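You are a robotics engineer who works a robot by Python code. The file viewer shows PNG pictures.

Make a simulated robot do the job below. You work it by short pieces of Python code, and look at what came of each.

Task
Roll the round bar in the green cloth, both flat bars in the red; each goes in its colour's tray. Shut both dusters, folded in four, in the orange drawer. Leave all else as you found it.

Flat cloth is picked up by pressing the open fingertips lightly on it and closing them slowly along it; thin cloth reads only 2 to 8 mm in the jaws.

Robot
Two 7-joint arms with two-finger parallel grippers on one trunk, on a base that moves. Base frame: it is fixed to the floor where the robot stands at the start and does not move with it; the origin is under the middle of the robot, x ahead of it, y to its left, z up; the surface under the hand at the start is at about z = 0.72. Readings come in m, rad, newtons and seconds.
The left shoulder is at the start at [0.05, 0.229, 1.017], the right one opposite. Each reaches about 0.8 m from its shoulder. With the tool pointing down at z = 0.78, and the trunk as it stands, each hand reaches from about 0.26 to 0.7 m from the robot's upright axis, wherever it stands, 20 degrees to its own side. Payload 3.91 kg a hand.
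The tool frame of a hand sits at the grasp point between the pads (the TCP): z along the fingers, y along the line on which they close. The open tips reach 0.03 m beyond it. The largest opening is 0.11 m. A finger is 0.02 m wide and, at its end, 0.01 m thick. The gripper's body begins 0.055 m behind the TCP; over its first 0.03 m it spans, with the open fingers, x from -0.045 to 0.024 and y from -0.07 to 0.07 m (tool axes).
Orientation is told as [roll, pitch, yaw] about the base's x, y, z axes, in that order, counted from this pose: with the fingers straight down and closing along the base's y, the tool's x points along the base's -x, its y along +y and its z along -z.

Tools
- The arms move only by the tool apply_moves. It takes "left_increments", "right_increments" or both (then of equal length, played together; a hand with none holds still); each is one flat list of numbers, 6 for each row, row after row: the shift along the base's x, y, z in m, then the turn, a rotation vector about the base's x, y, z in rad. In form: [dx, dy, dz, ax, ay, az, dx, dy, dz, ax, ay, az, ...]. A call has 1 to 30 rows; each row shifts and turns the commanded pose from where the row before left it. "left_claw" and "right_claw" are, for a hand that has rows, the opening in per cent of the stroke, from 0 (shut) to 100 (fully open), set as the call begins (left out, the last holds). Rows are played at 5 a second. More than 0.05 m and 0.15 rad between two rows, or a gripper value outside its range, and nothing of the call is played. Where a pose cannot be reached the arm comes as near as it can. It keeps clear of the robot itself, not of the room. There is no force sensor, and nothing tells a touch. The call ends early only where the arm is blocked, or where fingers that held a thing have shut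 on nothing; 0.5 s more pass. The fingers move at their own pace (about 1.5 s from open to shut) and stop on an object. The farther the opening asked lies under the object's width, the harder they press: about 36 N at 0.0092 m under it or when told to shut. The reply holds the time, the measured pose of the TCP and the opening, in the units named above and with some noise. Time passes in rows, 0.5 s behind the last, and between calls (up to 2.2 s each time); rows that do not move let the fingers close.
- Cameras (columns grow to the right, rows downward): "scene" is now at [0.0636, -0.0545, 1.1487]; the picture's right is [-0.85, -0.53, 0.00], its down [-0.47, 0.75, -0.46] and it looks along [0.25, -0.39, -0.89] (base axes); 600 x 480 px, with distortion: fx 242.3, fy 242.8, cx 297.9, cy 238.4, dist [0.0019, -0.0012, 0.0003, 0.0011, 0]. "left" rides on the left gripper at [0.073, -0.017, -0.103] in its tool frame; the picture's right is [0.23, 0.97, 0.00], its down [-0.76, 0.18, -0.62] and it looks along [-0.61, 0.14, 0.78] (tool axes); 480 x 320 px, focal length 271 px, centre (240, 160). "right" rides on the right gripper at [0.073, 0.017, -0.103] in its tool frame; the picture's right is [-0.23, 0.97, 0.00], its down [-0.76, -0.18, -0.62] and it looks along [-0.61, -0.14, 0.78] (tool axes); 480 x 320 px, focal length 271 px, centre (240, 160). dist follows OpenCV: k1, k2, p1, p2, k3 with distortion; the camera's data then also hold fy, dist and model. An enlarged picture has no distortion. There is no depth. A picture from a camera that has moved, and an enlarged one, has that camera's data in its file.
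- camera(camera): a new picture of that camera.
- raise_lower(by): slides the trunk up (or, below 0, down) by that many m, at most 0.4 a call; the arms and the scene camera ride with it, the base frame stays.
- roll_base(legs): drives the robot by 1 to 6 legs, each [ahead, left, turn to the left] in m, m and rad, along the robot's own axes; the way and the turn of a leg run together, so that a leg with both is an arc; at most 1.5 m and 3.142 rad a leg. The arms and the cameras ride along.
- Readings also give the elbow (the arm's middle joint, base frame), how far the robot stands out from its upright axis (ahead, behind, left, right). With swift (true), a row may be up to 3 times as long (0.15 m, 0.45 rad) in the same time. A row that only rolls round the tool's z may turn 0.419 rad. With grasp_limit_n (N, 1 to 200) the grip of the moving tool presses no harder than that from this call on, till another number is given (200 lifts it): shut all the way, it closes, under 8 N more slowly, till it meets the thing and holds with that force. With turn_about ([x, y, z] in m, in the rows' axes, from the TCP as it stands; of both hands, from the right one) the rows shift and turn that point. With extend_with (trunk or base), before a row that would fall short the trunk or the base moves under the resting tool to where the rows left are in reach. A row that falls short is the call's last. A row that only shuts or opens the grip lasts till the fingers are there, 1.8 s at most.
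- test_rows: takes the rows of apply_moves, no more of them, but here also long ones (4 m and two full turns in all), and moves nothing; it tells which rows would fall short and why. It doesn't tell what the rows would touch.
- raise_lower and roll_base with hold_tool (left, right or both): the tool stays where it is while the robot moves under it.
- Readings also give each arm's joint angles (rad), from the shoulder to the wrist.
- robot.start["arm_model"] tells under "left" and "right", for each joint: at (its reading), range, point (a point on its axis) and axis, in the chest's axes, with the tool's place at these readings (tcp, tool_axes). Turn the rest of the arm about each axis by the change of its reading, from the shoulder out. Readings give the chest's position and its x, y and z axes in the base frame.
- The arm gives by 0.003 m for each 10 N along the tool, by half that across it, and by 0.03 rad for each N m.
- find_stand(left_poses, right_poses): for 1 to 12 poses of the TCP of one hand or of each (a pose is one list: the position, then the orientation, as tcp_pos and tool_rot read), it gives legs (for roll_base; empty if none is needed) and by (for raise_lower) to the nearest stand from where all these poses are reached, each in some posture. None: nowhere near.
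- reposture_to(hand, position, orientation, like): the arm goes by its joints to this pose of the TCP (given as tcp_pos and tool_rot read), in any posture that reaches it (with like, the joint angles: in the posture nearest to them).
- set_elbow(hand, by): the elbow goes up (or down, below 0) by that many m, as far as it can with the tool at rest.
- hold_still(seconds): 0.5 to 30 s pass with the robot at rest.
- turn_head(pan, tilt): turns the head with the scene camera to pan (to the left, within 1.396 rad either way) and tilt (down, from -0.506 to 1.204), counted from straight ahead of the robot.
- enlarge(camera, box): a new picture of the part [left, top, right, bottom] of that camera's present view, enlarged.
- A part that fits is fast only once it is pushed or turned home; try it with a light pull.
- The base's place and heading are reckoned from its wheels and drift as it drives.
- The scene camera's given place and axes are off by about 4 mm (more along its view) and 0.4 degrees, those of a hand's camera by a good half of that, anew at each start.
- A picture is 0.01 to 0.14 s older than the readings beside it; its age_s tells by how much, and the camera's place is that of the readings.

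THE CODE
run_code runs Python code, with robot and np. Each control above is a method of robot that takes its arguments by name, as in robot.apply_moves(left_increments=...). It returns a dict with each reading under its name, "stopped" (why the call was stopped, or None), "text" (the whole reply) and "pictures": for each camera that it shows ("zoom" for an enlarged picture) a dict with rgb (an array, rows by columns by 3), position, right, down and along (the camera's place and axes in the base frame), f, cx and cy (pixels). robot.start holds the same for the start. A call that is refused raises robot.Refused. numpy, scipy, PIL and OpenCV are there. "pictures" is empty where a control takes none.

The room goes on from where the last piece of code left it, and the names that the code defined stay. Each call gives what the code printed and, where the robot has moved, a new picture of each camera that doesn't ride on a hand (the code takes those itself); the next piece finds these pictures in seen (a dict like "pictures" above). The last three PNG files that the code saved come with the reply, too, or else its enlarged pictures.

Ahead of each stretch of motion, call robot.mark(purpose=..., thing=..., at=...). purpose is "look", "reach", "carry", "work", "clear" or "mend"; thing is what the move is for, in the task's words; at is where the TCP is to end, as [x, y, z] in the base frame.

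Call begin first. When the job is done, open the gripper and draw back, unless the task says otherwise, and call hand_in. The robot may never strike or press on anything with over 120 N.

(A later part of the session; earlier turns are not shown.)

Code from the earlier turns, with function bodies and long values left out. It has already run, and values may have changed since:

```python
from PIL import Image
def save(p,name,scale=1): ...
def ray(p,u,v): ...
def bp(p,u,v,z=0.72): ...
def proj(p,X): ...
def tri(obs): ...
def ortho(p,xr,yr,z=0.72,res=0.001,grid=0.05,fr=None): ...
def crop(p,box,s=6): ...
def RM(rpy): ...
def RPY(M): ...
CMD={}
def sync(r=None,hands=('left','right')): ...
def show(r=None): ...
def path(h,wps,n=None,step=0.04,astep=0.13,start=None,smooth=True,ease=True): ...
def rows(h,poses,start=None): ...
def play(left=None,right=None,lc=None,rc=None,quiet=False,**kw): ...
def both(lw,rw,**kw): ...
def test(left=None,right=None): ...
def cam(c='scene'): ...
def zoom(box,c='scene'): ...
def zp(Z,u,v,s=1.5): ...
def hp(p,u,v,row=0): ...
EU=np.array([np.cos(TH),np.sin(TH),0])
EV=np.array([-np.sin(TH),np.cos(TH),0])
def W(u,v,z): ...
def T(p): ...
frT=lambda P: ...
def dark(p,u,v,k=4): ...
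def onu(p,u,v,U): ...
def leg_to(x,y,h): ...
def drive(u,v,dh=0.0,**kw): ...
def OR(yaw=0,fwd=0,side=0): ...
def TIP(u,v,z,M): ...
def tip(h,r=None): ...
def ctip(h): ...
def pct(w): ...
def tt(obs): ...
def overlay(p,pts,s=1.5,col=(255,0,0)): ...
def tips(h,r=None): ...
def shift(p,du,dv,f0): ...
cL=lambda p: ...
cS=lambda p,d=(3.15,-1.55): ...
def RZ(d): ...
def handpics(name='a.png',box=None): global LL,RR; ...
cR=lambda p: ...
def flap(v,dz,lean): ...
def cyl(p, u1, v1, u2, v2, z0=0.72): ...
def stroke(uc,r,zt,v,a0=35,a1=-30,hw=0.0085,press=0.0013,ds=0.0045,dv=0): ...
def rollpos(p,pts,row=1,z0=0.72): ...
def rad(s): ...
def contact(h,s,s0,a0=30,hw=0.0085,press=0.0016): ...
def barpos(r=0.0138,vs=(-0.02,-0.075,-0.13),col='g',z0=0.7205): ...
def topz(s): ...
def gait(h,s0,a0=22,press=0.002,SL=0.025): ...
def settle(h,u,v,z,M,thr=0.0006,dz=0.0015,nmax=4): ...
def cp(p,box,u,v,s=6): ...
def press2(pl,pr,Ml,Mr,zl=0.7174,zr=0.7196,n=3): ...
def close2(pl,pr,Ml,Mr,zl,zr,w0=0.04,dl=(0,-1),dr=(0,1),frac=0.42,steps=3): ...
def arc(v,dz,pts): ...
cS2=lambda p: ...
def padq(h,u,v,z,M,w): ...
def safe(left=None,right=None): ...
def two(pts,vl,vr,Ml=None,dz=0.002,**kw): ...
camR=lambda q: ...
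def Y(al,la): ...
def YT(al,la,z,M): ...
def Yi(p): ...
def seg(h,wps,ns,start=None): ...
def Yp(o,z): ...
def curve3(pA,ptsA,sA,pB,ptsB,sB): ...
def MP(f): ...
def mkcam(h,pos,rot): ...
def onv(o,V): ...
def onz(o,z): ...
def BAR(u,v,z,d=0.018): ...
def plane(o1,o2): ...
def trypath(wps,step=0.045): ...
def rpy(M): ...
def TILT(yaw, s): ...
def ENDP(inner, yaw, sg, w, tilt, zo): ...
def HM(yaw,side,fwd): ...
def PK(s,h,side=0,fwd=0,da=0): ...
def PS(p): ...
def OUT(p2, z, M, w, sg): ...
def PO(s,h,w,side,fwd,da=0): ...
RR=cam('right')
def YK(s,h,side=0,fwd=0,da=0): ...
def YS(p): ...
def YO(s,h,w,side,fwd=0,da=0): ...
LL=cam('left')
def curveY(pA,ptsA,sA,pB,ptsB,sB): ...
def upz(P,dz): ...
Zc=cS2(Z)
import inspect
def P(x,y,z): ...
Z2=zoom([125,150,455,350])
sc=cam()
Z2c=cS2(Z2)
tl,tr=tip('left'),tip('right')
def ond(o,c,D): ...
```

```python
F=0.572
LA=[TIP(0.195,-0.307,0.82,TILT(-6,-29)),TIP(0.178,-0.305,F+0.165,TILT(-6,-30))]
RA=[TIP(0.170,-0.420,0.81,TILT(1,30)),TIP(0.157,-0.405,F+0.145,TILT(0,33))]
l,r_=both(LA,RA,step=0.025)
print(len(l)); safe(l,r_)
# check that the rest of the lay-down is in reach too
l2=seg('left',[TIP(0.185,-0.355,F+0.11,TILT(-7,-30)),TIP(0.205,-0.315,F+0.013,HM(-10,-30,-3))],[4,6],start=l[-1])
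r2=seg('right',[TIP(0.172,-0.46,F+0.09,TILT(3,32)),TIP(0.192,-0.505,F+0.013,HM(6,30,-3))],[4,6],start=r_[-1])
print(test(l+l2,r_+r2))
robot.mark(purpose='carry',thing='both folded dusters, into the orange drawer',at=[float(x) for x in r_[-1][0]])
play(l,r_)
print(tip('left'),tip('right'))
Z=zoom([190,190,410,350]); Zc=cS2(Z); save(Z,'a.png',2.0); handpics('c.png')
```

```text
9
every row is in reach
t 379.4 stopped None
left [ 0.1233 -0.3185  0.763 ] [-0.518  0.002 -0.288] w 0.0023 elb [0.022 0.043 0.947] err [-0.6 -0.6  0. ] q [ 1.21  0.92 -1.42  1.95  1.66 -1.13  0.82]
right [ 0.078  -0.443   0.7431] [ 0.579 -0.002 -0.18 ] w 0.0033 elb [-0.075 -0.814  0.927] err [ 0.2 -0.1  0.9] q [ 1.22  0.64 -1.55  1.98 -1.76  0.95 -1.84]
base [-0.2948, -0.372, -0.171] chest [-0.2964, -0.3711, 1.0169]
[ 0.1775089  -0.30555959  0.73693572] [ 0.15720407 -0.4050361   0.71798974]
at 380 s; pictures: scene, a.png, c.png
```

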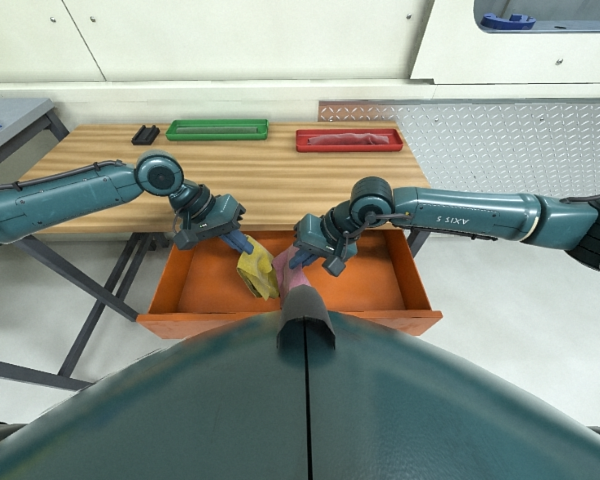

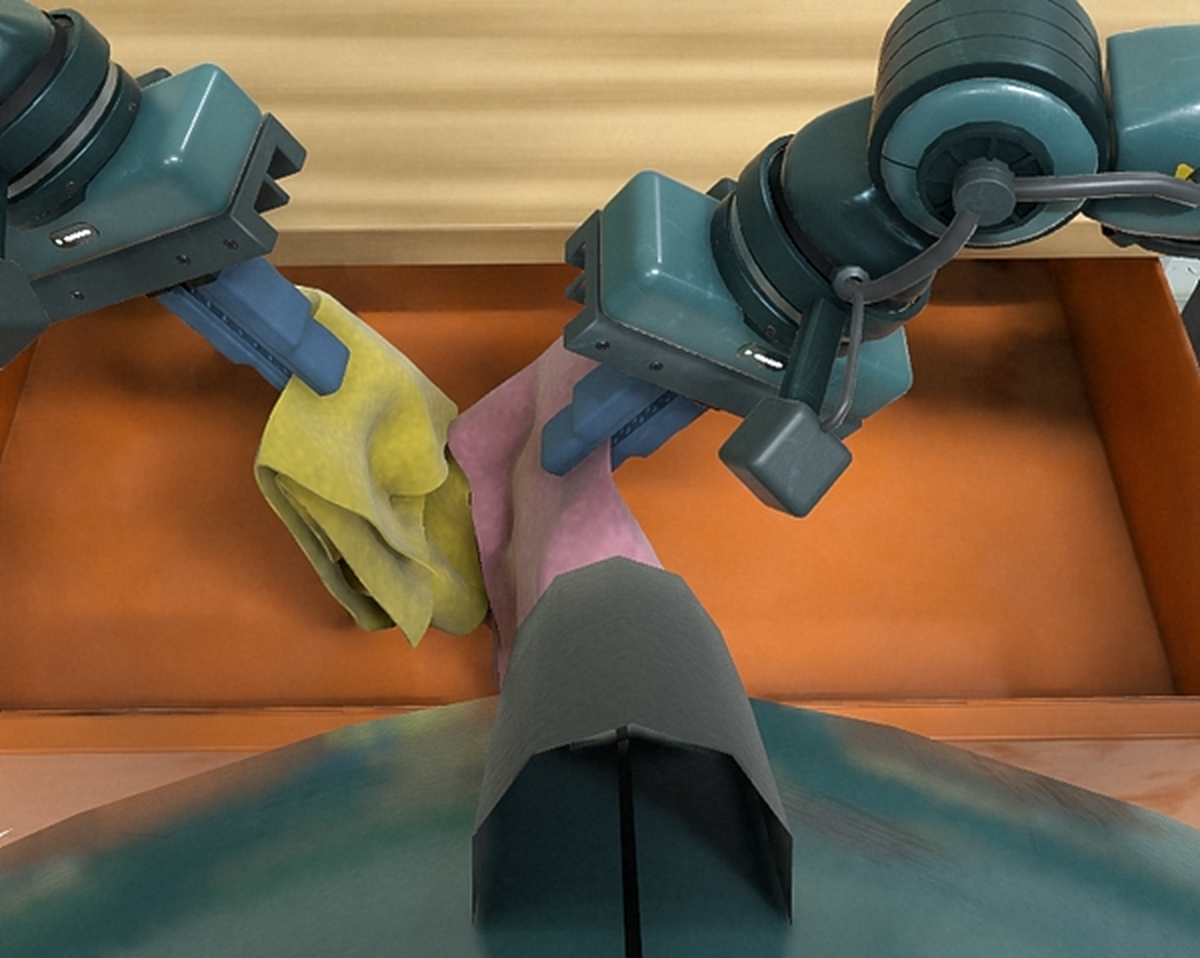

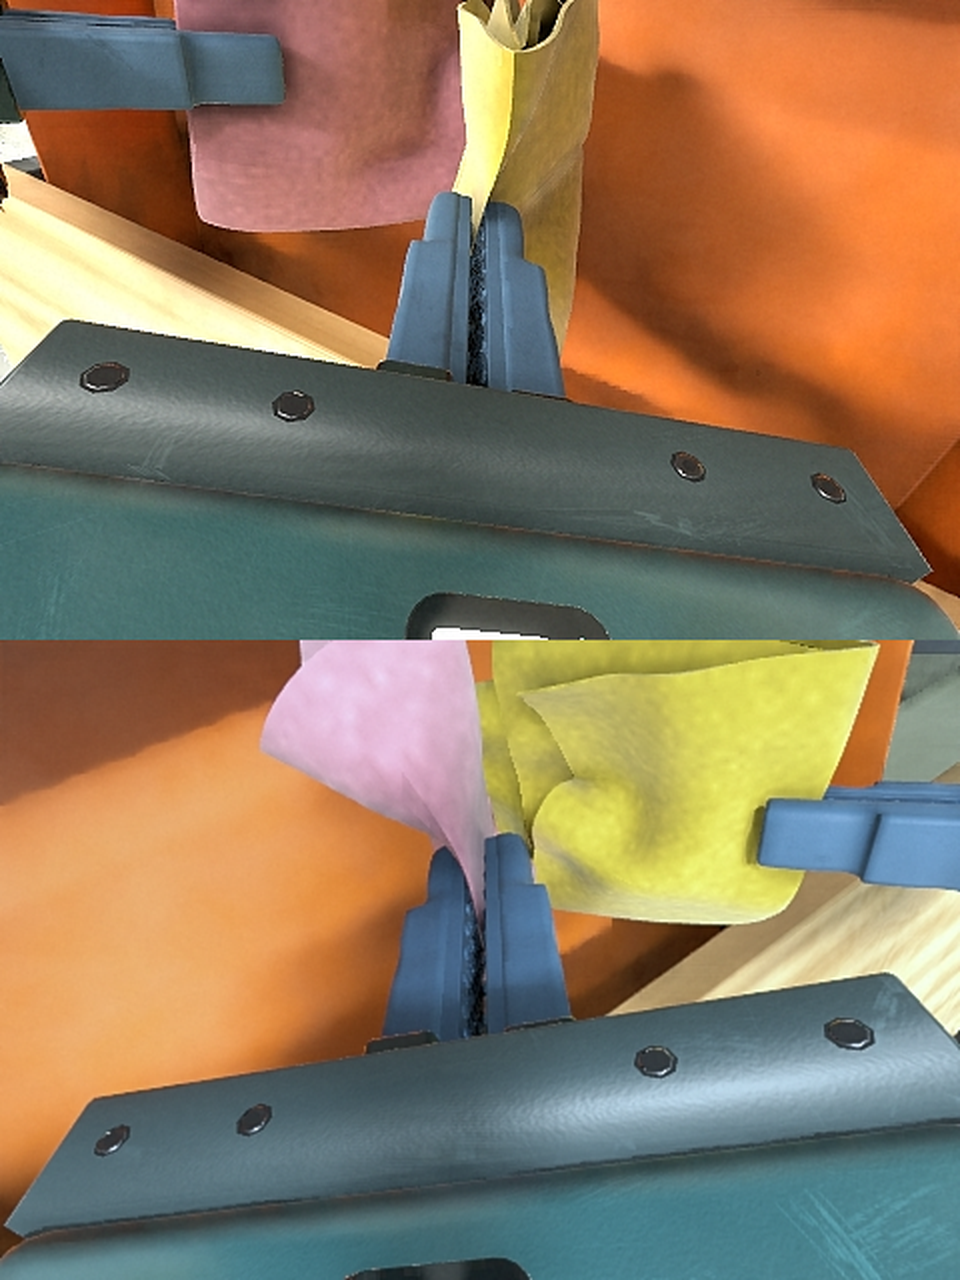

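```python
Lc,Rc=cL(LL),cR(RR)
ZA=zoom([0,20,160,140],'left'); ZB=zoom([340,0,480,110],'right'); ZC=zoom([380,180,480,300],'left')
ims=[Image.fromarray(z['rgb']) for z in (ZA,ZB,ZC)]
print([i.size for i in ims])
def gam(a,g=0.55): return (255*(a/255.)**g).astype(np.uint8)
Image.fromarray(gam(ZA['rgb'])).resize((ims[0].width*2,ims[0].height*2),Image.LANCZOS).save('a.png')
ZD=zoom([370,220,450,330]); Image.fromarray(gam(ZD['rgb'],0.7)).resize((ZD['rgb'].shape[1]*2,ZD['rgb'].shape[0]*2),Image.LANCZOS).save('b.png')
for z in (0.66,0.67,0.68,0.687):
    print(z,'R wall top from left cam',T(bp(*hp(Lc,18,110),z)).round(4),T(bp(*hp(Lc,42,178),z)).round(4),'L wall top from right cam',T(bp(*hp(Rc,910,645,1),z)).round(4),T(bp(*hp(Rc,885,780,1),z)).round(4))
for z in (0.56,0.57,0.58):
    print(z,'L junction from left cam',T(bp(*hp(Lc,900,505),z)).round(4),T(bp(*hp(Lc,958,440),z)).round(4))
```

```text
[(480, 320), (480, 320), (480, 320)]
0.66 R wall top from left cam [ 0.2569 -0.7103  0.66  ] [ 0.307  -0.7085  0.66  ] L wall top from right cam [ 0.193 -0.07   0.66 ] [ 0.2786 -0.0629  0.66  ]
0.67 R wall top from left cam [ 0.2497 -0.6872  0.67  ] [ 0.2973 -0.6855  0.67  ] L wall top from right cam [ 0.1869 -0.092   0.67  ] [ 0.2677 -0.0853  0.67  ]
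0.68 R wall top from left cam [ 0.2424 -0.6641  0.68  ] [ 0.2875 -0.6625  0.68  ] L wall top from right cam [ 0.1808 -0.114   0.68  ] [ 0.2568 -0.1077  0.68  ]
0.687 R wall top from left cam [ 0.2373 -0.648   0.687 ] [ 0.2807 -0.6464  0.687 ] L wall top from right cam [ 0.1765 -0.1294  0.687 ] [ 0.2492 -0.1234  0.687 ]
0.56 L junction from left cam [ 0.3404 -0.0967  0.56  ] [ 0.2869 -0.0983  0.56  ]
0.57 L junction from left cam [ 0.3328 -0.1017  0.57  ] [ 0.281  -0.1032  0.57  ]
0.58 L junction from left cam [ 0.3251 -0.1067  0.58  ] [ 0.2752 -0.1081  0.58  ]
at 380 s; pictures: a.png, b.png
```

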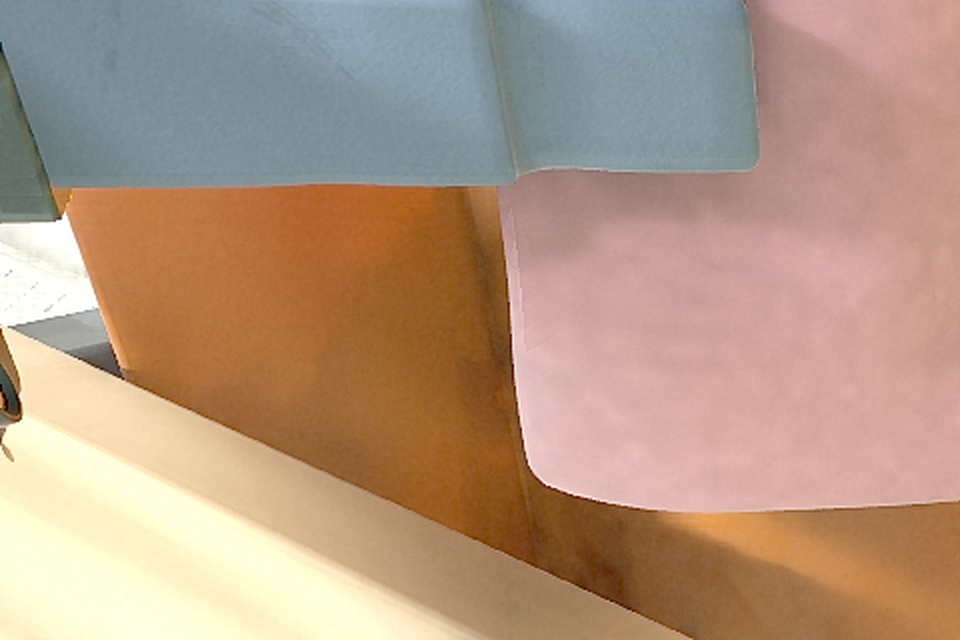

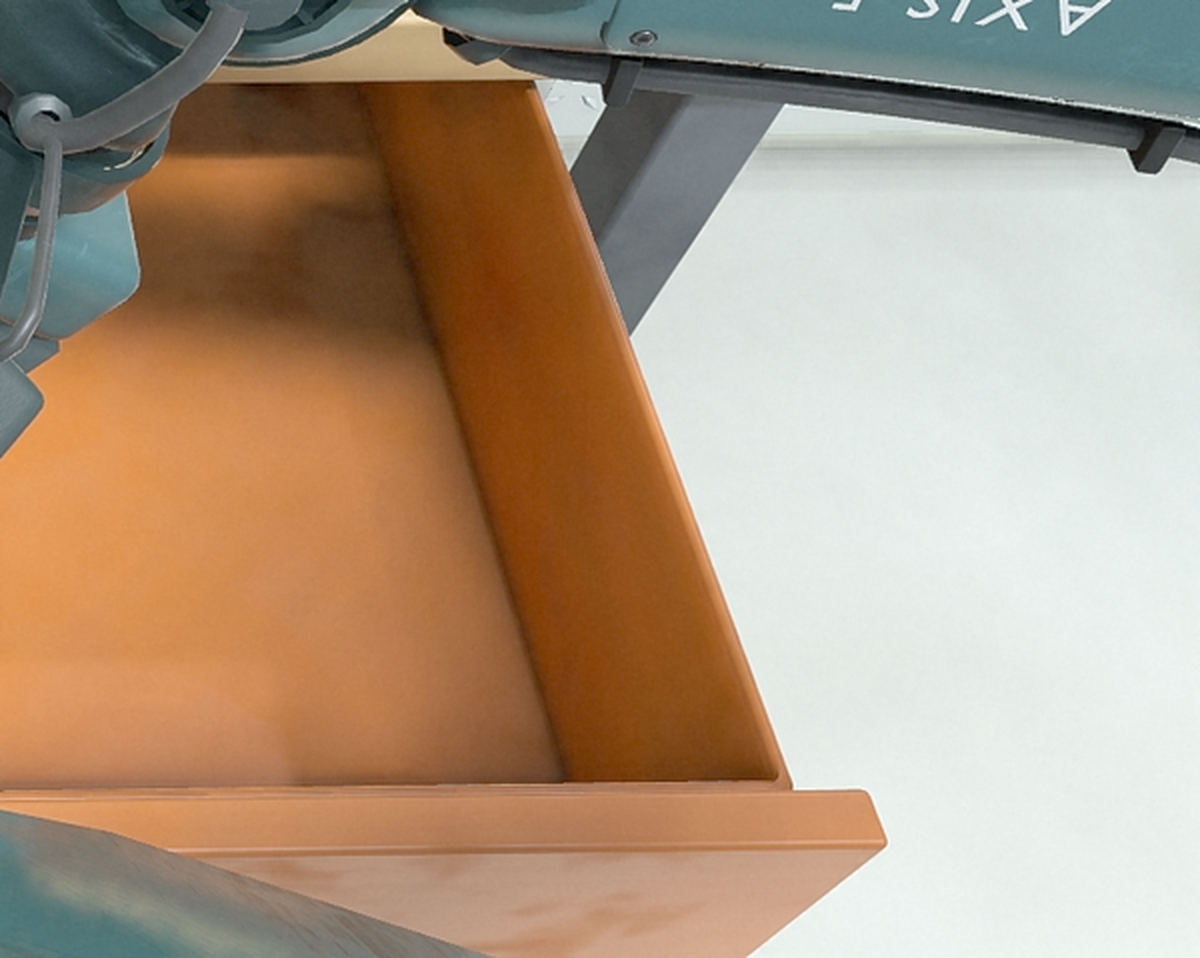

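```python
ZAc=cL(ZA); ZDc=cS2(ZD)
for z in (0.555,0.56,0.565,0.57,0.575,0.58):
    print(z,'leftcam',T(bp(*zp(ZAc,468,200,2),z)).round(4),T(bp(*zp(ZAc,533,545,2),z)).round(4),'scene',T(bp(*zp(ZDc,360,90,2),z)).round(4),T(bp(*zp(ZDc,566,780,2),z)).round(4))
for z in (0.665,0.67,0.675):
    print(z,'leftcam',T(bp(*zp(ZAc,68,212,2),z)).round(4),T(bp(*zp(ZAc,121,368,2),z)).round(4),'scene',T(bp(*zp(ZDc,536,84,2),z)).round(4),T(bp(*zp(ZDc,792,785,2),z)).round(4))
```

```text
0.555 leftcam [ 0.2722 -0.6871  0.555 ] [ 0.3967 -0.6843  0.555 ] scene [ 0.394  -0.6824  0.555 ] [ 0.127  -0.6895  0.555 ]
0.56 leftcam [ 0.2696 -0.6799  0.56  ] [ 0.3921 -0.6771  0.56  ] scene [ 0.3898 -0.6802  0.56  ] [ 0.125  -0.6872  0.56  ]
0.565 leftcam [ 0.267  -0.6727  0.565 ] [ 0.3874 -0.67    0.565 ] scene [ 0.3856 -0.678   0.565 ] [ 0.123 -0.685  0.565]
0.57 leftcam [ 0.2643 -0.6655  0.57  ] [ 0.3827 -0.6628  0.57  ] scene [ 0.3814 -0.6758  0.57  ] [ 0.121  -0.6828  0.57  ]
0.575 leftcam [ 0.2617 -0.6583  0.575 ] [ 0.3781 -0.6556  0.575 ] scene [ 0.3772 -0.6736  0.575 ] [ 0.1189 -0.6805  0.575 ]
0.58 leftcam [ 0.2591 -0.6511  0.58  ] [ 0.3734 -0.6485  0.58  ] scene [ 0.3729 -0.6715  0.58  ] [ 0.1169 -0.6783  0.58  ]
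0.665 leftcam [ 0.2584 -0.6925  0.665 ] [ 0.3008 -0.6917  0.665 ] scene [ 0.304 -0.689  0.665] [ 0.0817 -0.6947  0.665 ]
0.67 leftcam [ 0.2547 -0.6811  0.67  ] [ 0.296  -0.6804  0.67  ] scene [ 0.2997 -0.6863  0.67  ] [ 0.0797 -0.6919  0.67  ]
0.675 leftcam [ 0.2509 -0.6697  0.675 ] [ 0.2911 -0.669   0.675 ] scene [ 0.2955 -0.6836  0.675 ] [ 0.0777 -0.6891  0.675 ]
at 380 s; pictures: none, as the robot has not moved
```

```python
F=0.560
for z in (0.61,0.63):
    print(z,[T(bp(*zp(Zc,x,y,2.0),z)).round(3) for x,y in ((415,645),(375,628),(465,635),(497,690))])
l=seg('left',[TIP(0.179,-0.318,F+0.152,TILT(-6,-30)),TIP(0.180,-0.346,F+0.128,TILT(-6,-31)),TIP(0.192,-0.327,F+0.092,TILT(-7,-31)),TIP(0.201,-0.308,F+0.052,HM(-8,-31,-2))],[2,3,3,3])
r_=seg('right',[TIP(0.158,-0.414,F+0.130,TILT(0,33)),TIP(0.168,-0.446,F+0.106,TILT(1,33)),TIP(0.180,-0.468,F+0.080,TILT(3,32)),TIP(0.190,-0.484,F+0.048,HM(5,31,-3))],[2,3,3,3])
# clearance of a simple hand model to table edge, drawer front and side walls
def handpts(p,M,sg):
    pts=[]
    for x in (-0.045,0.024):
        for y in (-0.07,0.07):
            for z in (-0.055,-0.085): pts.append([x,y,z])
    for x in (-0.04,0.03):
        for y in (-0.06,0.06): pts.append([x,y,-0.13])
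    for z in (-0.16,-0.19,-0.22):
        for a in np.linspace(0,2*np.pi,9): pts.append([0.045*np.cos(a),0.045*np.sin(a),z])
    for x in (0.055,0.105):
        for y in (-0.02,0.02):
            for z in (-0.08,-0.13): pts.append([x,y-sg*0.017,z])
    return np.array([T(p+M@np.array(q)) for q in pts])
def room(ps,sg):
    out=[]
    for p,M in ps:
        Q=handpts(p,M,sg)
        ue=0.275-0.025*(Q[:,1]+0.4)
        dt=np.where(Q[:,2]>0.72,np.hypot(np.maximum(ue-Q[:,0],0),Q[:,2]-0.72),ue-Q[:,0]).min()
        uf=0.073-0.025*(Q[:,1]+0.4)
        df=np.where(Q[:,2]>0.685,np.hypot(np.maximum(Q[:,0]-uf,0),Q[:,2]-0.685),Q[:,0]-uf).min()
        dv=np.minimum(-0.105-Q[:,1],Q[:,1]+0.68)
        dw=np.where(Q[:,2]>0.672,np.hypot(np.maximum(dv,0),Q[:,2]-0.672),dv).min()
        out.append([dt,df,dw,Q[:,2].min()-F])
    return np.round(np.array(out).min(0),3)
LF=TIP(0.205,-0.301,F+0.016,HM(-9,-31,-3)); RF=TIP(0.193,-0.489,F+0.016,HM(6,31,-3))
print('room table,front,wall,floor',room(l,1),room(r_,-1),room([LF],1),room([RF],-1))
print(test(l+[LF],r_+[RF]))
```

```text
0.61 [array([ 0.124, -0.333,  0.61 ]), array([ 0.132, -0.315,  0.61 ]), array([ 0.129, -0.355,  0.61 ]), array([ 0.104, -0.371,  0.61 ])]
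0.63 [array([ 0.116, -0.336,  0.63 ]), array([ 0.123, -0.318,  0.63 ]), array([ 0.12 , -0.357,  0.63 ]), array([ 0.096, -0.372,  0.63 ])]
room table,front,wall,floor [0.006 0.046 0.082 0.087] [0.032 0.028 0.075 0.082] [-0.001  0.043  0.061  0.05 ] [0.027 0.023 0.057 0.05 ]
every row is in reach
at 380 s; pictures: scene
```

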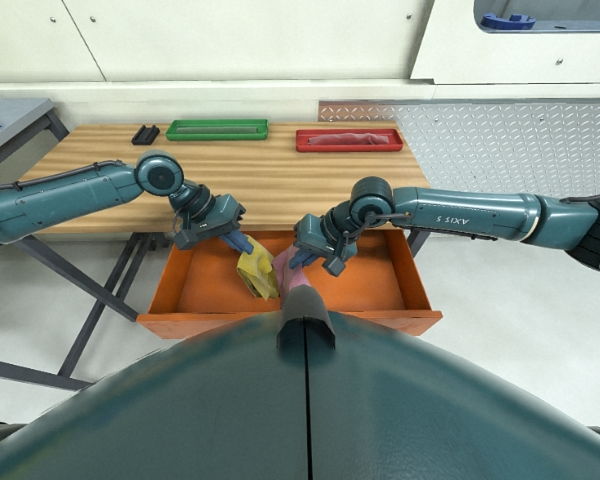

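```python
l=seg('left',[TIP(0.177,-0.322,F+0.156,TILT(-5,-30)),TIP(0.175,-0.368,F+0.130,TILT(-4,-32)),TIP(0.182,-0.340,F+0.108,HM(-5,-32,1)),TIP(0.191,-0.312,F+0.078,HM(-6,-32,2)),TIP(0.197,-0.297,F+0.045,HM(-7,-31,2))],[2,4,3,2,3])
r_=seg('right',[TIP(0.158,-0.414,F+0.130,TILT(0,33)),TIP(0.172,-0.460,F+0.098,TILT(2,33)),TIP(0.180,-0.470,F+0.078,TILT(3,32)),TIP(0.185,-0.475,F+0.060,HM(4,32,-2)),TIP(0.189,-0.478,F+0.042,HM(5,31,-3))],[2,4,3,2,3])
LF=TIP(0.199,-0.292,F+0.016,HM(-7,-31,2)); RF=TIP(0.190,-0.481,F+0.016,HM(5,31,-3))
print('room table,front,wall,floor',room(l,1),room(r_,-1),room([LF],1),room([RF],-1))
assert min(room(l,1).min(),room(r_,-1).min())>0.012
safe(l,r_)
robot.mark(purpose='carry',thing='both folded dusters, laid on the floor of the orange drawer',at=[float(x) for x in RF[0]])
play(l,r_)
print(tip('left'),tip('right'))
Z=zoom([190,200,400,340]); Zc=cS2(Z); save(Z,'a.png',2.0); handpics('c.png')
```

```text
room table,front,wall,floor [0.016 0.03  0.067 0.081] [0.032 0.023 0.076 0.076] [0.013 0.025 0.051 0.052] [0.031 0.019 0.065 0.05 ]
t 383.4 stopped None
left [ 0.1434 -0.3133  0.6306] [-0.538 -0.031 -0.308] w 0.0023 elb [0.016 0.021 0.892] err [-0.1 -0.5 -0.1] q [ 0.99  0.81 -1.49  1.66  1.59 -0.91  0.54]
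right [ 0.0983 -0.5195  0.6284] [ 0.539  0.053 -0.094] w 0.0033 elb [-0.1   -0.82   0.893] err [-0.6  0.4  0.7] q [ 1.07  0.68 -1.61  1.64 -1.55  0.87 -2.4 ]
base [-0.2948, -0.372, -0.171] chest [-0.2964, -0.3712, 1.0167]
[ 0.19681361 -0.29737911  0.60485032] [ 0.18833837 -0.47777263  0.60268948]
at 383 s; pictures: scene, a.png, c.png
```

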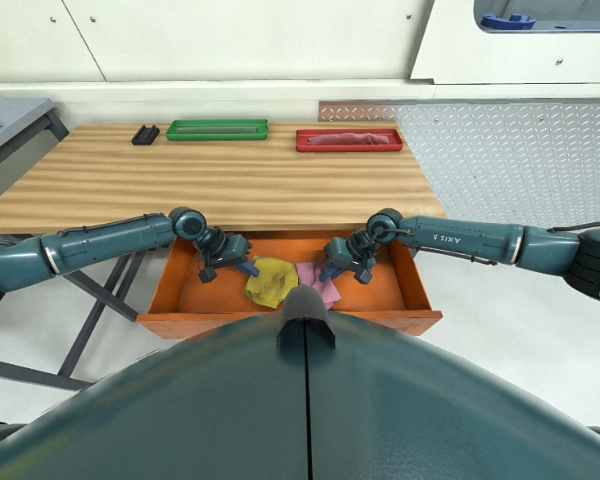

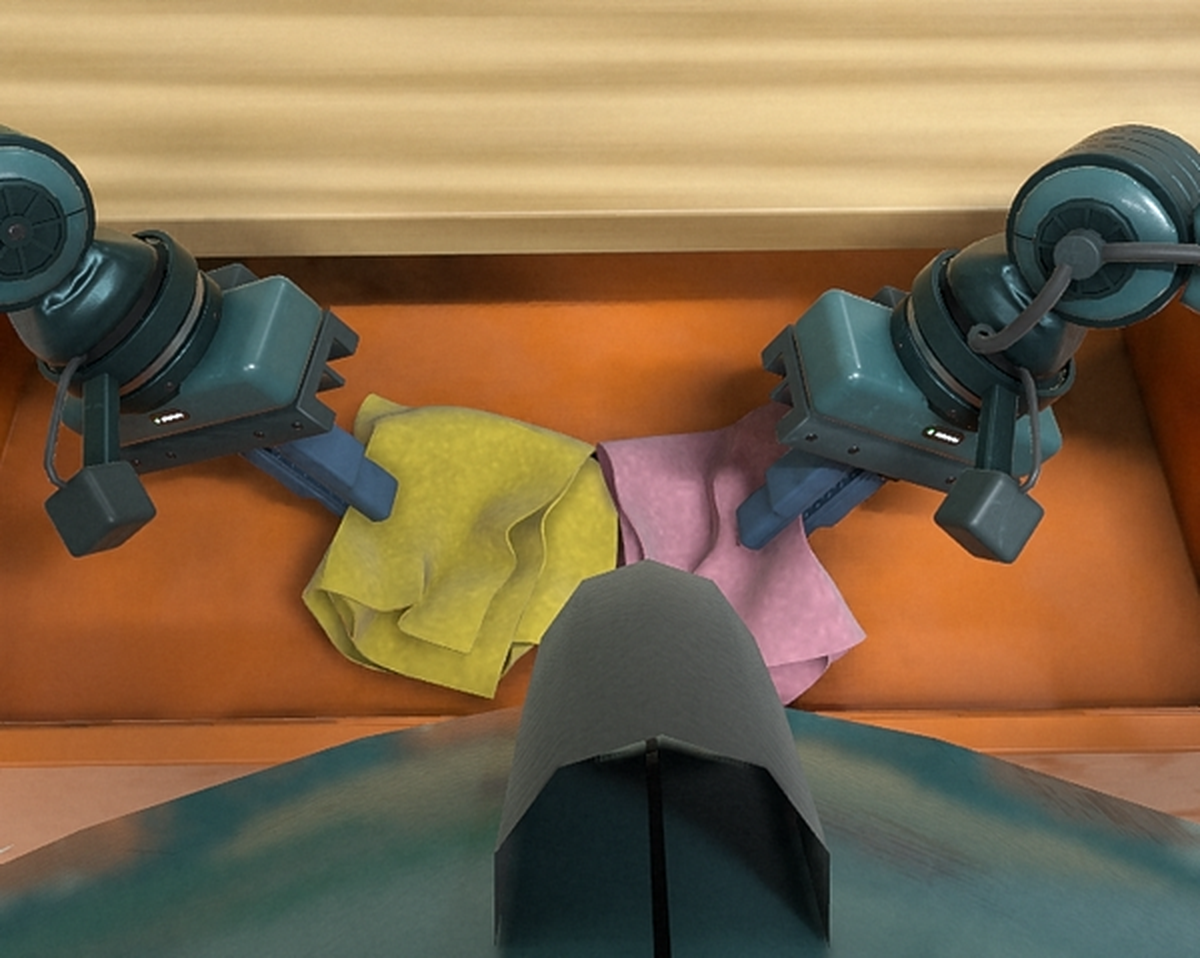

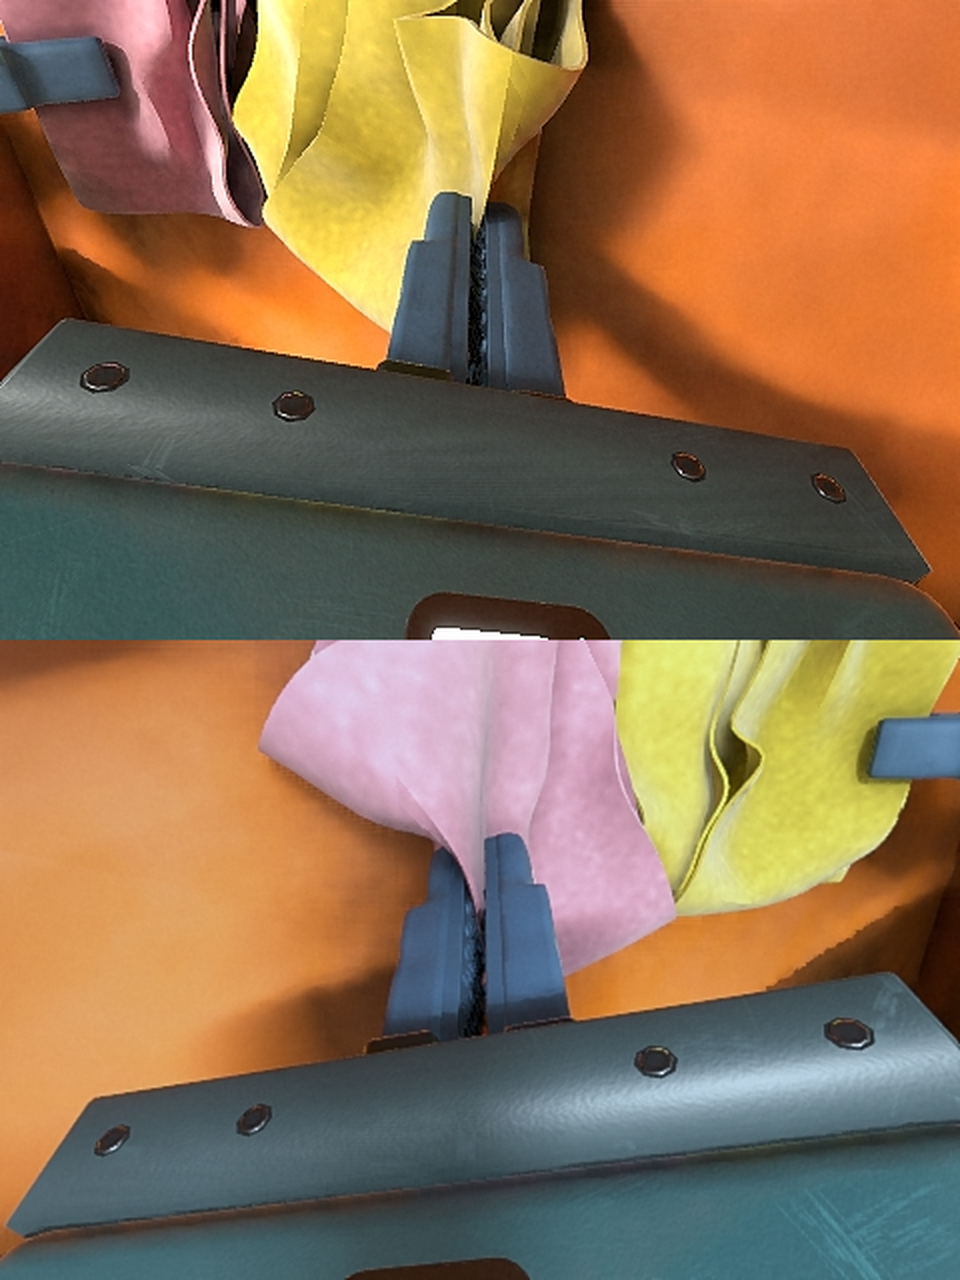

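```python
Lc,Rc=cL(LL),cR(RR)
print('link',tt([zp(Zc,595,448,2),hp(Lc,263,215),hp(Rc,677,912,1)]))
print('yel near fold corner',tt([zp(Zc,304,596,2),hp(Lc,583,66)]))
print('pink near fold corner',tt([zp(Zc,865,637,2),hp(Rc,259,748,1)]))
print('yel far fold corner',tt([zp(Zc,370,395,2),hp(Rc,843,880,1)]))
for x,y in ((495,697),(473,655),(535,645),(617,530)): print(T(bp(*zp(Zc,x,y,2),F+0.008)).round(3))
Z3=zoom([235,245,350,320]); save(Z3,'a.png',2.0)
handpics('c.png',box=[80,0,400,213])
```

```text
link (array([ 0.2348, -0.3983,  0.5945]), array([1. , 4.5, 3.5]))
yel near fold corner (array([ 0.1496, -0.274 ,  0.6097]), array([0.6, 0.6]))
pink near fold corner (array([ 0.1454, -0.5204,  0.5831]), array([0.1, 0.1]))
yel far fold corner (array([ 0.2677, -0.2861,  0.5938]), array([1.3, 1.3]))
[ 0.122 -0.356  0.568]
[ 0.142 -0.344  0.568]
[ 0.147 -0.372  0.568]
[ 0.206 -0.409  0.568]
at 383 s; pictures: a.png, c.png
```

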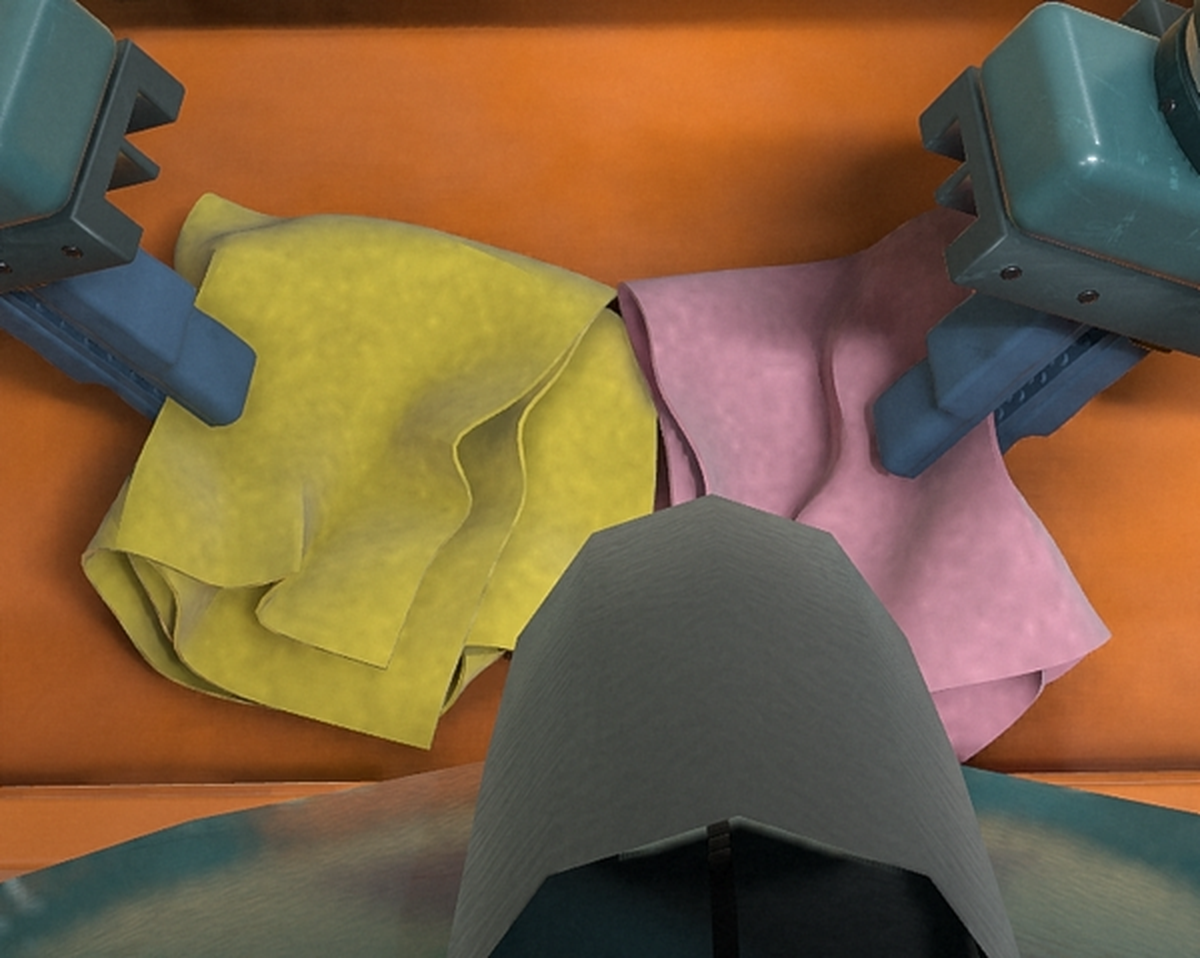

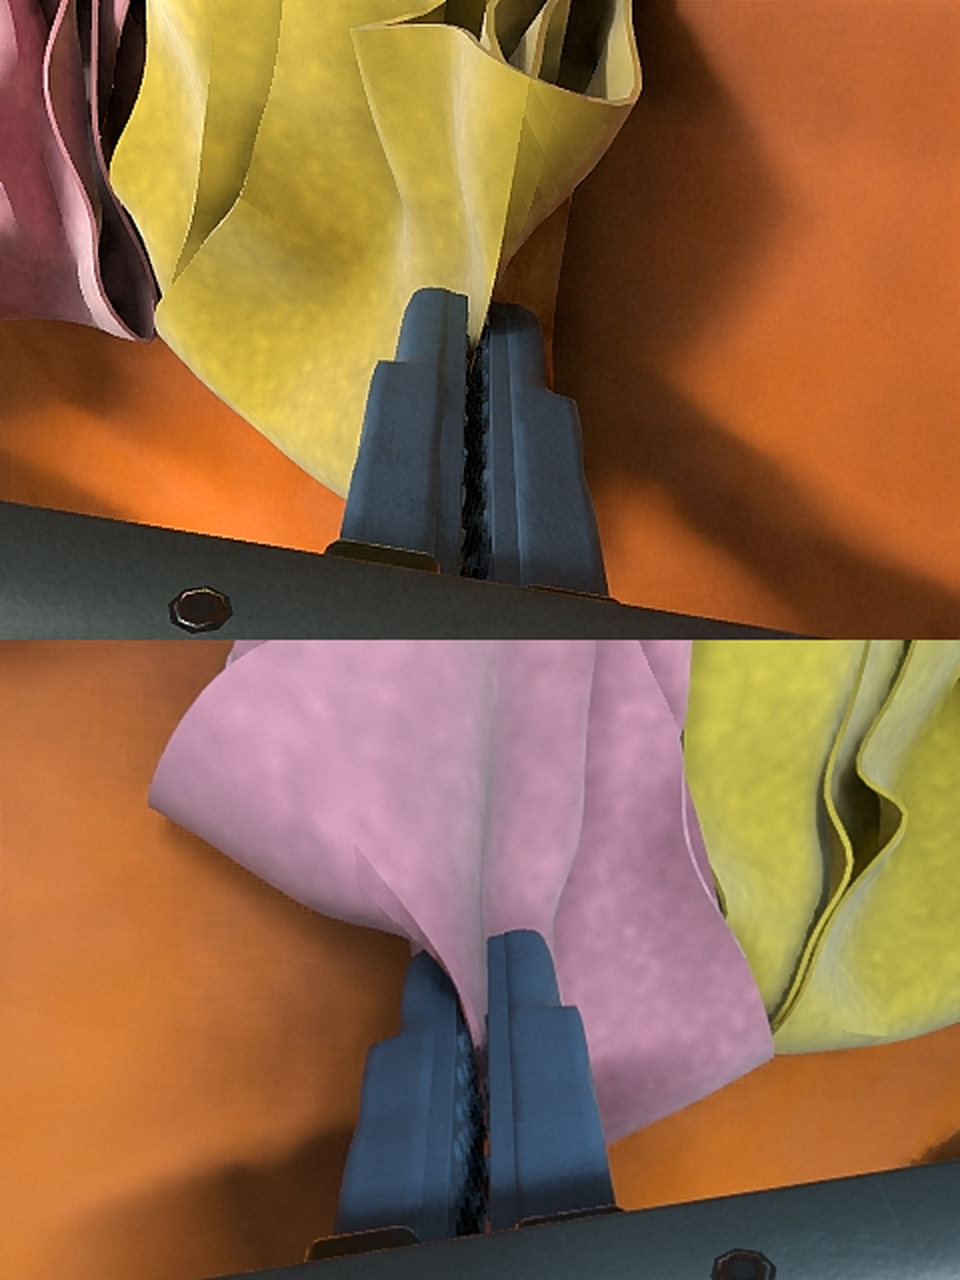

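```python
LF=TIP(0.236,-0.288,F+0.019,HM(-9,-31,15)); RF=TIP(0.228,-0.487,F+0.019,HM(8,31,11))
l=seg('left',[TIP(0.228,-0.291,F+0.037,HM(-8,-31,12)),LF],[4,3])
r_=seg('right',[TIP(0.220,-0.484,F+0.035,HM(7,31,8)),RF],[4,3])
print('room table,front,wall,floor',room(l,1),room(r_,-1))
assert min(room(l,1).min(),room(r_,-1).min())>0.012
safe(l,r_)
robot.mark(purpose='carry',thing='both folded dusters, laid on the floor of the orange drawer',at=[float(x) for x in RF[0]])
play(l,r_)
print(tip('left'),tip('right'))
Z=zoom([230,230,360,320]); Zc=cS2(Z); save(Z,'a.png',2.0); handpics('c.png')
```

```text
room table,front,wall,floor [-0.016  0.035  0.042  0.048] [0.    0.025 0.054 0.051]
Traceback (most recent call last):
  File "code198", line 5, in <module>
    assert min(room(l,1).min(),room(r_,-1).min())>0.012
           ^^^^^^^^^^^^^^^^^^^^^^^^^^^^^^^^^^^^^^^^^^^^
AssertionError
at 383 s; pictures: none, as the robot has not moved
```

```python
def handpts(p,M,sg):
    pts=[]
    for x in (-0.045,0.024):
        for y in np.linspace(-0.07,0.07,8):
            for z in (-0.055,-0.07,-0.085): pts.append([x,y,z])
    for x in (-0.04,0.03):
        for y in np.linspace(-0.06,0.06,7):
            for z in (-0.1,-0.115,-0.13): pts.append([x,y,z])
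    for z in (-0.145,-0.16,-0.19,-0.22):
        for a in np.linspace(0,2*np.pi,13): pts.append([0.045*np.cos(a),0.045*np.sin(a),z])
    for x in (0.055,0.105):
        for y in (-0.02,0.02):
            for z in (-0.08,-0.13): pts.append([x,y-sg*0.017,z])
    Q=p+np.array(pts)@M.T
    return np.stack([Q@EU,Q@EV,Q[:,2]],1)
print(handpts(*CMD['left'],1)[0],T(CMD['left'][0]+CMD['left'][1]@np.array([-0.045,-0.07,-0.055])))
def room(ps,sg):
    out=[]
    for p,M in ps:
        Q=handpts(p,M,sg)
        ue=0.275-0.025*(Q[:,1]+0.4)
        dz=np.maximum(Q[:,2]-0.72,0.685-Q[:,2])
        dt=np.where(dz>0,np.hypot(np.maximum(ue-Q[:,0],0),dz),ue-Q[:,0]).min()
        uf=0.073-0.025*(Q[:,1]+0.4)
        df=np.where(Q[:,2]>0.685,np.hypot(np.maximum(Q[:,0]-uf,0),Q[:,2]-0.685),Q[:,0]-uf).min()
        dv=np.minimum(-0.105-Q[:,1],Q[:,1]+0.68)
        dw=np.where(Q[:,2]>0.672,np.hypot(np.maximum(dv,0),Q[:,2]-0.672),dv).min()
        out.append([dt,df,dw,Q[:,2].min()-F])
    return np.round(np.array(out).min(0),3)
for u in (0.225,0.235):
  for yaw in (-8,-3):
    for fw in (12,18,24):
        print(u,yaw,fw,room([TIP(u,-0.288,F+0.019,HM(yaw,-31,fw))],1),room([TIP(u,-0.288,F+0.037,HM(yaw,-31,fw))],1),room([TIP(u-0.006,-0.487,F+0.019,HM(-yaw,31,fw-4))],-1))
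```

```text
[ 0.23588759 -0.31812011  0.71541602] [ 0.23588759 -0.31812011  0.71541602]
0.225 -8 12 [0.008 0.034 0.044 0.05 ] [0.006 0.034 0.049 0.068] [0.018 0.028 0.055 0.052]
0.225 -8 18 [0.018 0.02  0.042 0.047] [0.012 0.026 0.045 0.065] [0.028 0.018 0.053 0.049]
0.225 -8 24 [0.028 0.006 0.041 0.043] [0.018 0.013 0.042 0.061] [0.037 0.005 0.051 0.045]
0.225 -3 12 [0.018 0.031 0.047 0.05 ] [0.013 0.031 0.052 0.068] [0.026 0.025 0.058 0.052]
0.225 -3 18 [0.027 0.015 0.046 0.047] [0.02  0.022 0.049 0.065] [0.035 0.011 0.057 0.049]
0.225 -3 24 [ 0.035 -0.     0.046  0.043] [0.026 0.011 0.047 0.061] [0.044 0.001 0.056 0.045]
0.235 -8 12 [-0.002  0.044  0.044  0.05 ] [-0.003  0.044  0.049  0.068] [0.008 0.038 0.055 0.052]
0.235 -8 18 [0.009 0.029 0.042 0.047] [0.005 0.036 0.045 0.065] [0.019 0.028 0.053 0.049]
0.235 -8 24 [0.018 0.016 0.041 0.043] [0.01  0.02  0.042 0.061] [0.028 0.01  0.051 0.045]
0.235 -3 12 [0.009 0.041 0.047 0.05 ] [0.004 0.041 0.052 0.068] [0.016 0.035 0.058 0.052]
0.235 -3 18 [0.018 0.023 0.046 0.047] [0.01  0.031 0.049 0.065] [0.026 0.021 0.057 0.049]
0.235 -3 24 [0.026 0.01  0.046 0.043] [0.018 0.015 0.047 0.061] [0.034 0.006 0.056 0.045]
at 383 s; pictures: none, as the robot has not moved
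```

```python
LF=TIP(0.229,-0.288,F+0.020,HM(-5,-31,18)); RF=TIP(0.222,-0.487,F+0.020,HM(5,31,12))
l=seg('left',[TIP(0.222,-0.291,F+0.036,HM(-5,-31,15)),LF],[4,3])
r_=seg('right',[TIP(0.215,-0.484,F+0.034,HM(5,31,8)),RF],[4,3])
print('room table,front,wall,floor',room(l,1),room(r_,-1))
assert min(room(l,1).min(),room(r_,-1).min())>0.012
safe(l,r_)
robot.mark(purpose='carry',thing='both folded dusters, laid on the floor of the orange drawer',at=[float(x) for x in RF[0]])
play(l,r_)
print(tip('left'),tip('right'))
Z=zoom([230,230,360,320]); Zc=cS2(Z); save(Z,'a.png',2.0); handpics('c.png')
```

```text
room table,front,wall,floor [0.015 0.021 0.044 0.048] [0.024 0.022 0.055 0.051]
t 385.2 stopped None
left [ 0.1693 -0.308   0.6067] [-0.546 -0.314 -0.267] w 0.0026 elb [-0.001  0.033  0.88 ] err [-0.  -0.2  2.2] q [ 0.89  0.85 -1.49  1.66  1.37 -0.62  0.51]
right [ 0.1232 -0.5334  0.6101] [ 0.553 -0.213 -0.098] w 0.0043 elb [-0.114 -0.827  0.885] err [0.2 0.7 4.9] q [ 1.01  0.72 -1.62  1.65 -1.78  0.65 -2.41]
base [-0.2948, -0.372, -0.171] chest [-0.2972, -0.3712, 1.0166]
[ 0.22902728 -0.28829866  0.58231531] [ 0.22211637 -0.48597617  0.58514834]
at 385 s; pictures: scene, a.png, c.png
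```

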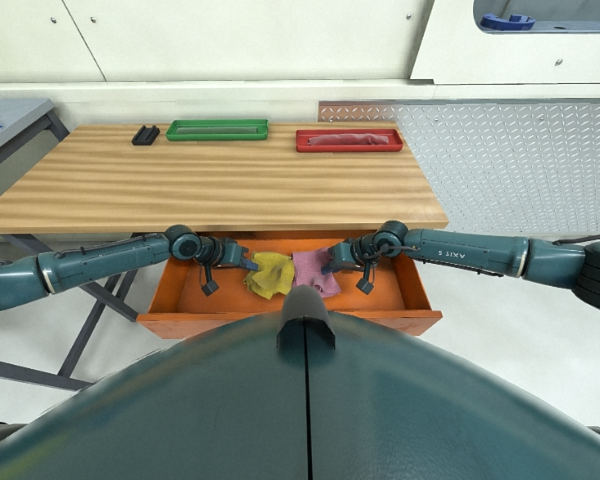

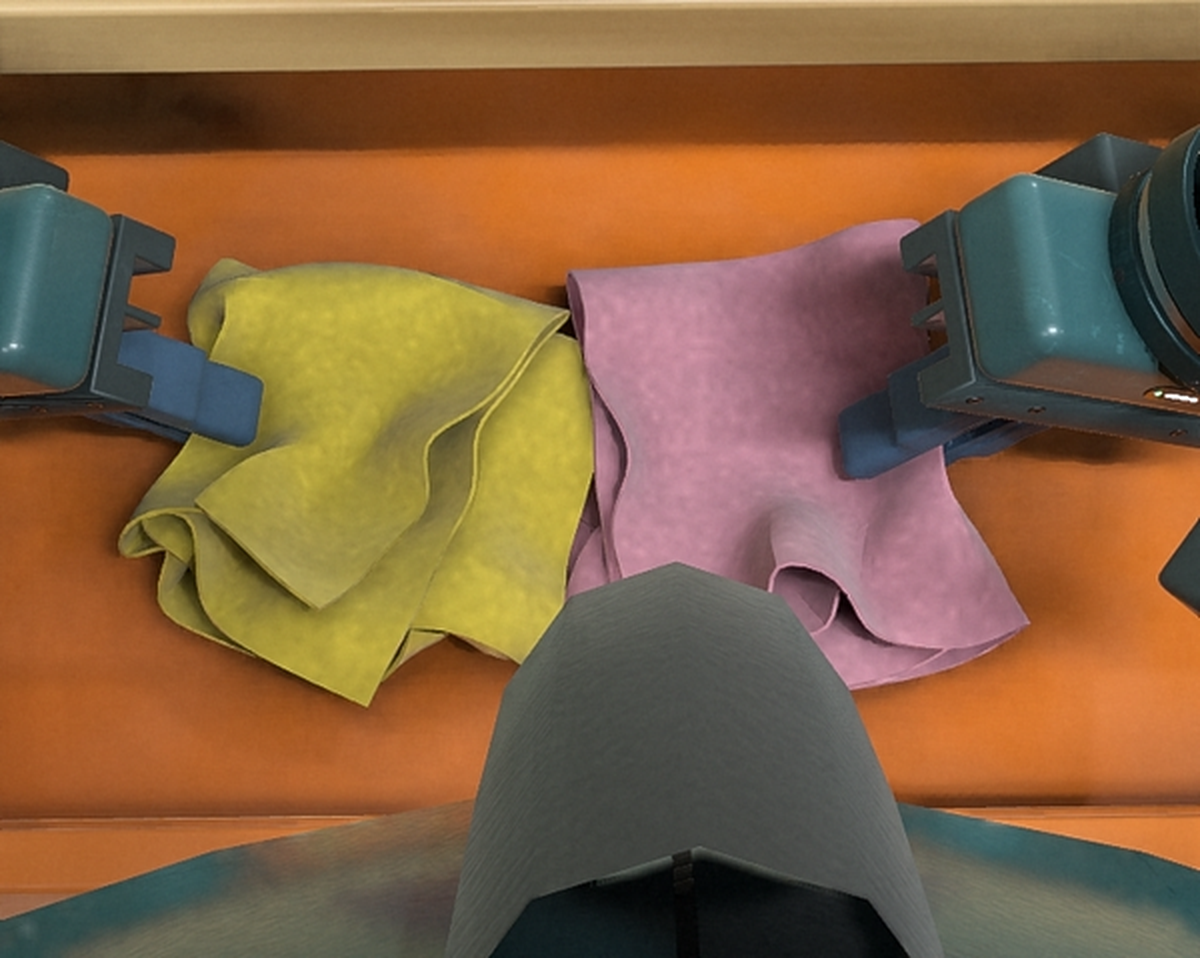

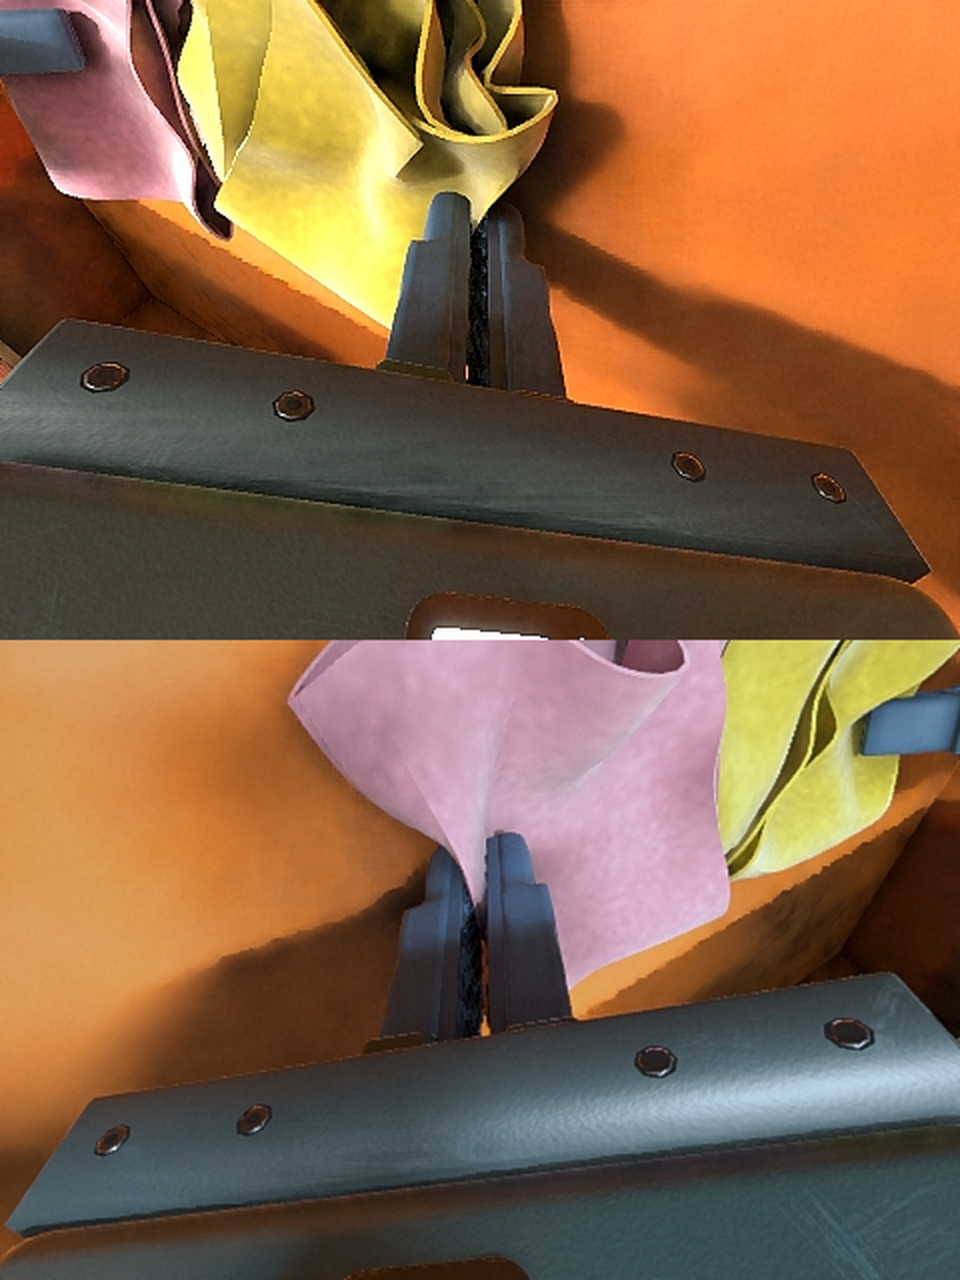

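```python
F=0.576
ZL=zoom([60,40,180,130],'left'); ZR=zoom([310,60,430,150],'right')
im=np.concatenate([ZL['rgb'],ZR['rgb']],0); Image.fromarray(im).resize((int(im.shape[1]*1.8),int(im.shape[0]*1.8)),Image.LANCZOS).save('c.png')
ZS=zoom([270,245,320,290]); save(ZS,'a.png',1.6)
Lc,Rc=cL(LL),cR(RR)
print('yel corner',tt([zp(Zc,570,313,2),hp(Lc,215,205),hp(Rc,730,877,1)]))
print('pink corner',tt([zp(Zc,570,272,2),hp(Lc,230,238),hp(Rc,727,910,1)]))
print('yel near fold',tt([zp(Zc,119,545,2),hp(Lc,557,92)]))
print('yel pleat',tt([zp(Zc,195,502,2),hp(Lc,423,148)]))
print('pink near fold',tt([zp(Zc,1029,623,2),hp(Rc,289,702,1)]))
print('pink loop',tt([zp(Zc,776,572,2),hp(Rc,685,668,1)]))
```

```text
yel corner (array([ 0.2566, -0.3911,  0.5998]), array([0.7, 2.4, 1.9]))
pink corner (array([ 0.2712, -0.3902,  0.6014]), array([0.9, 2.9, 3. ]))
yel near fold (array([ 0.1821, -0.2648,  0.5882]), array([2.2, 2.2]))
yel pleat (array([ 0.1919, -0.287 ,  0.601 ]), array([0.4, 0.4]))
pink near fold (array([ 0.1682, -0.5238,  0.5779]), array([0.8, 0.8]))
pink loop (array([ 0.1689, -0.4507,  0.6092]), array([2., 2.]))
at 385 s; pictures: c.png, a.png
```

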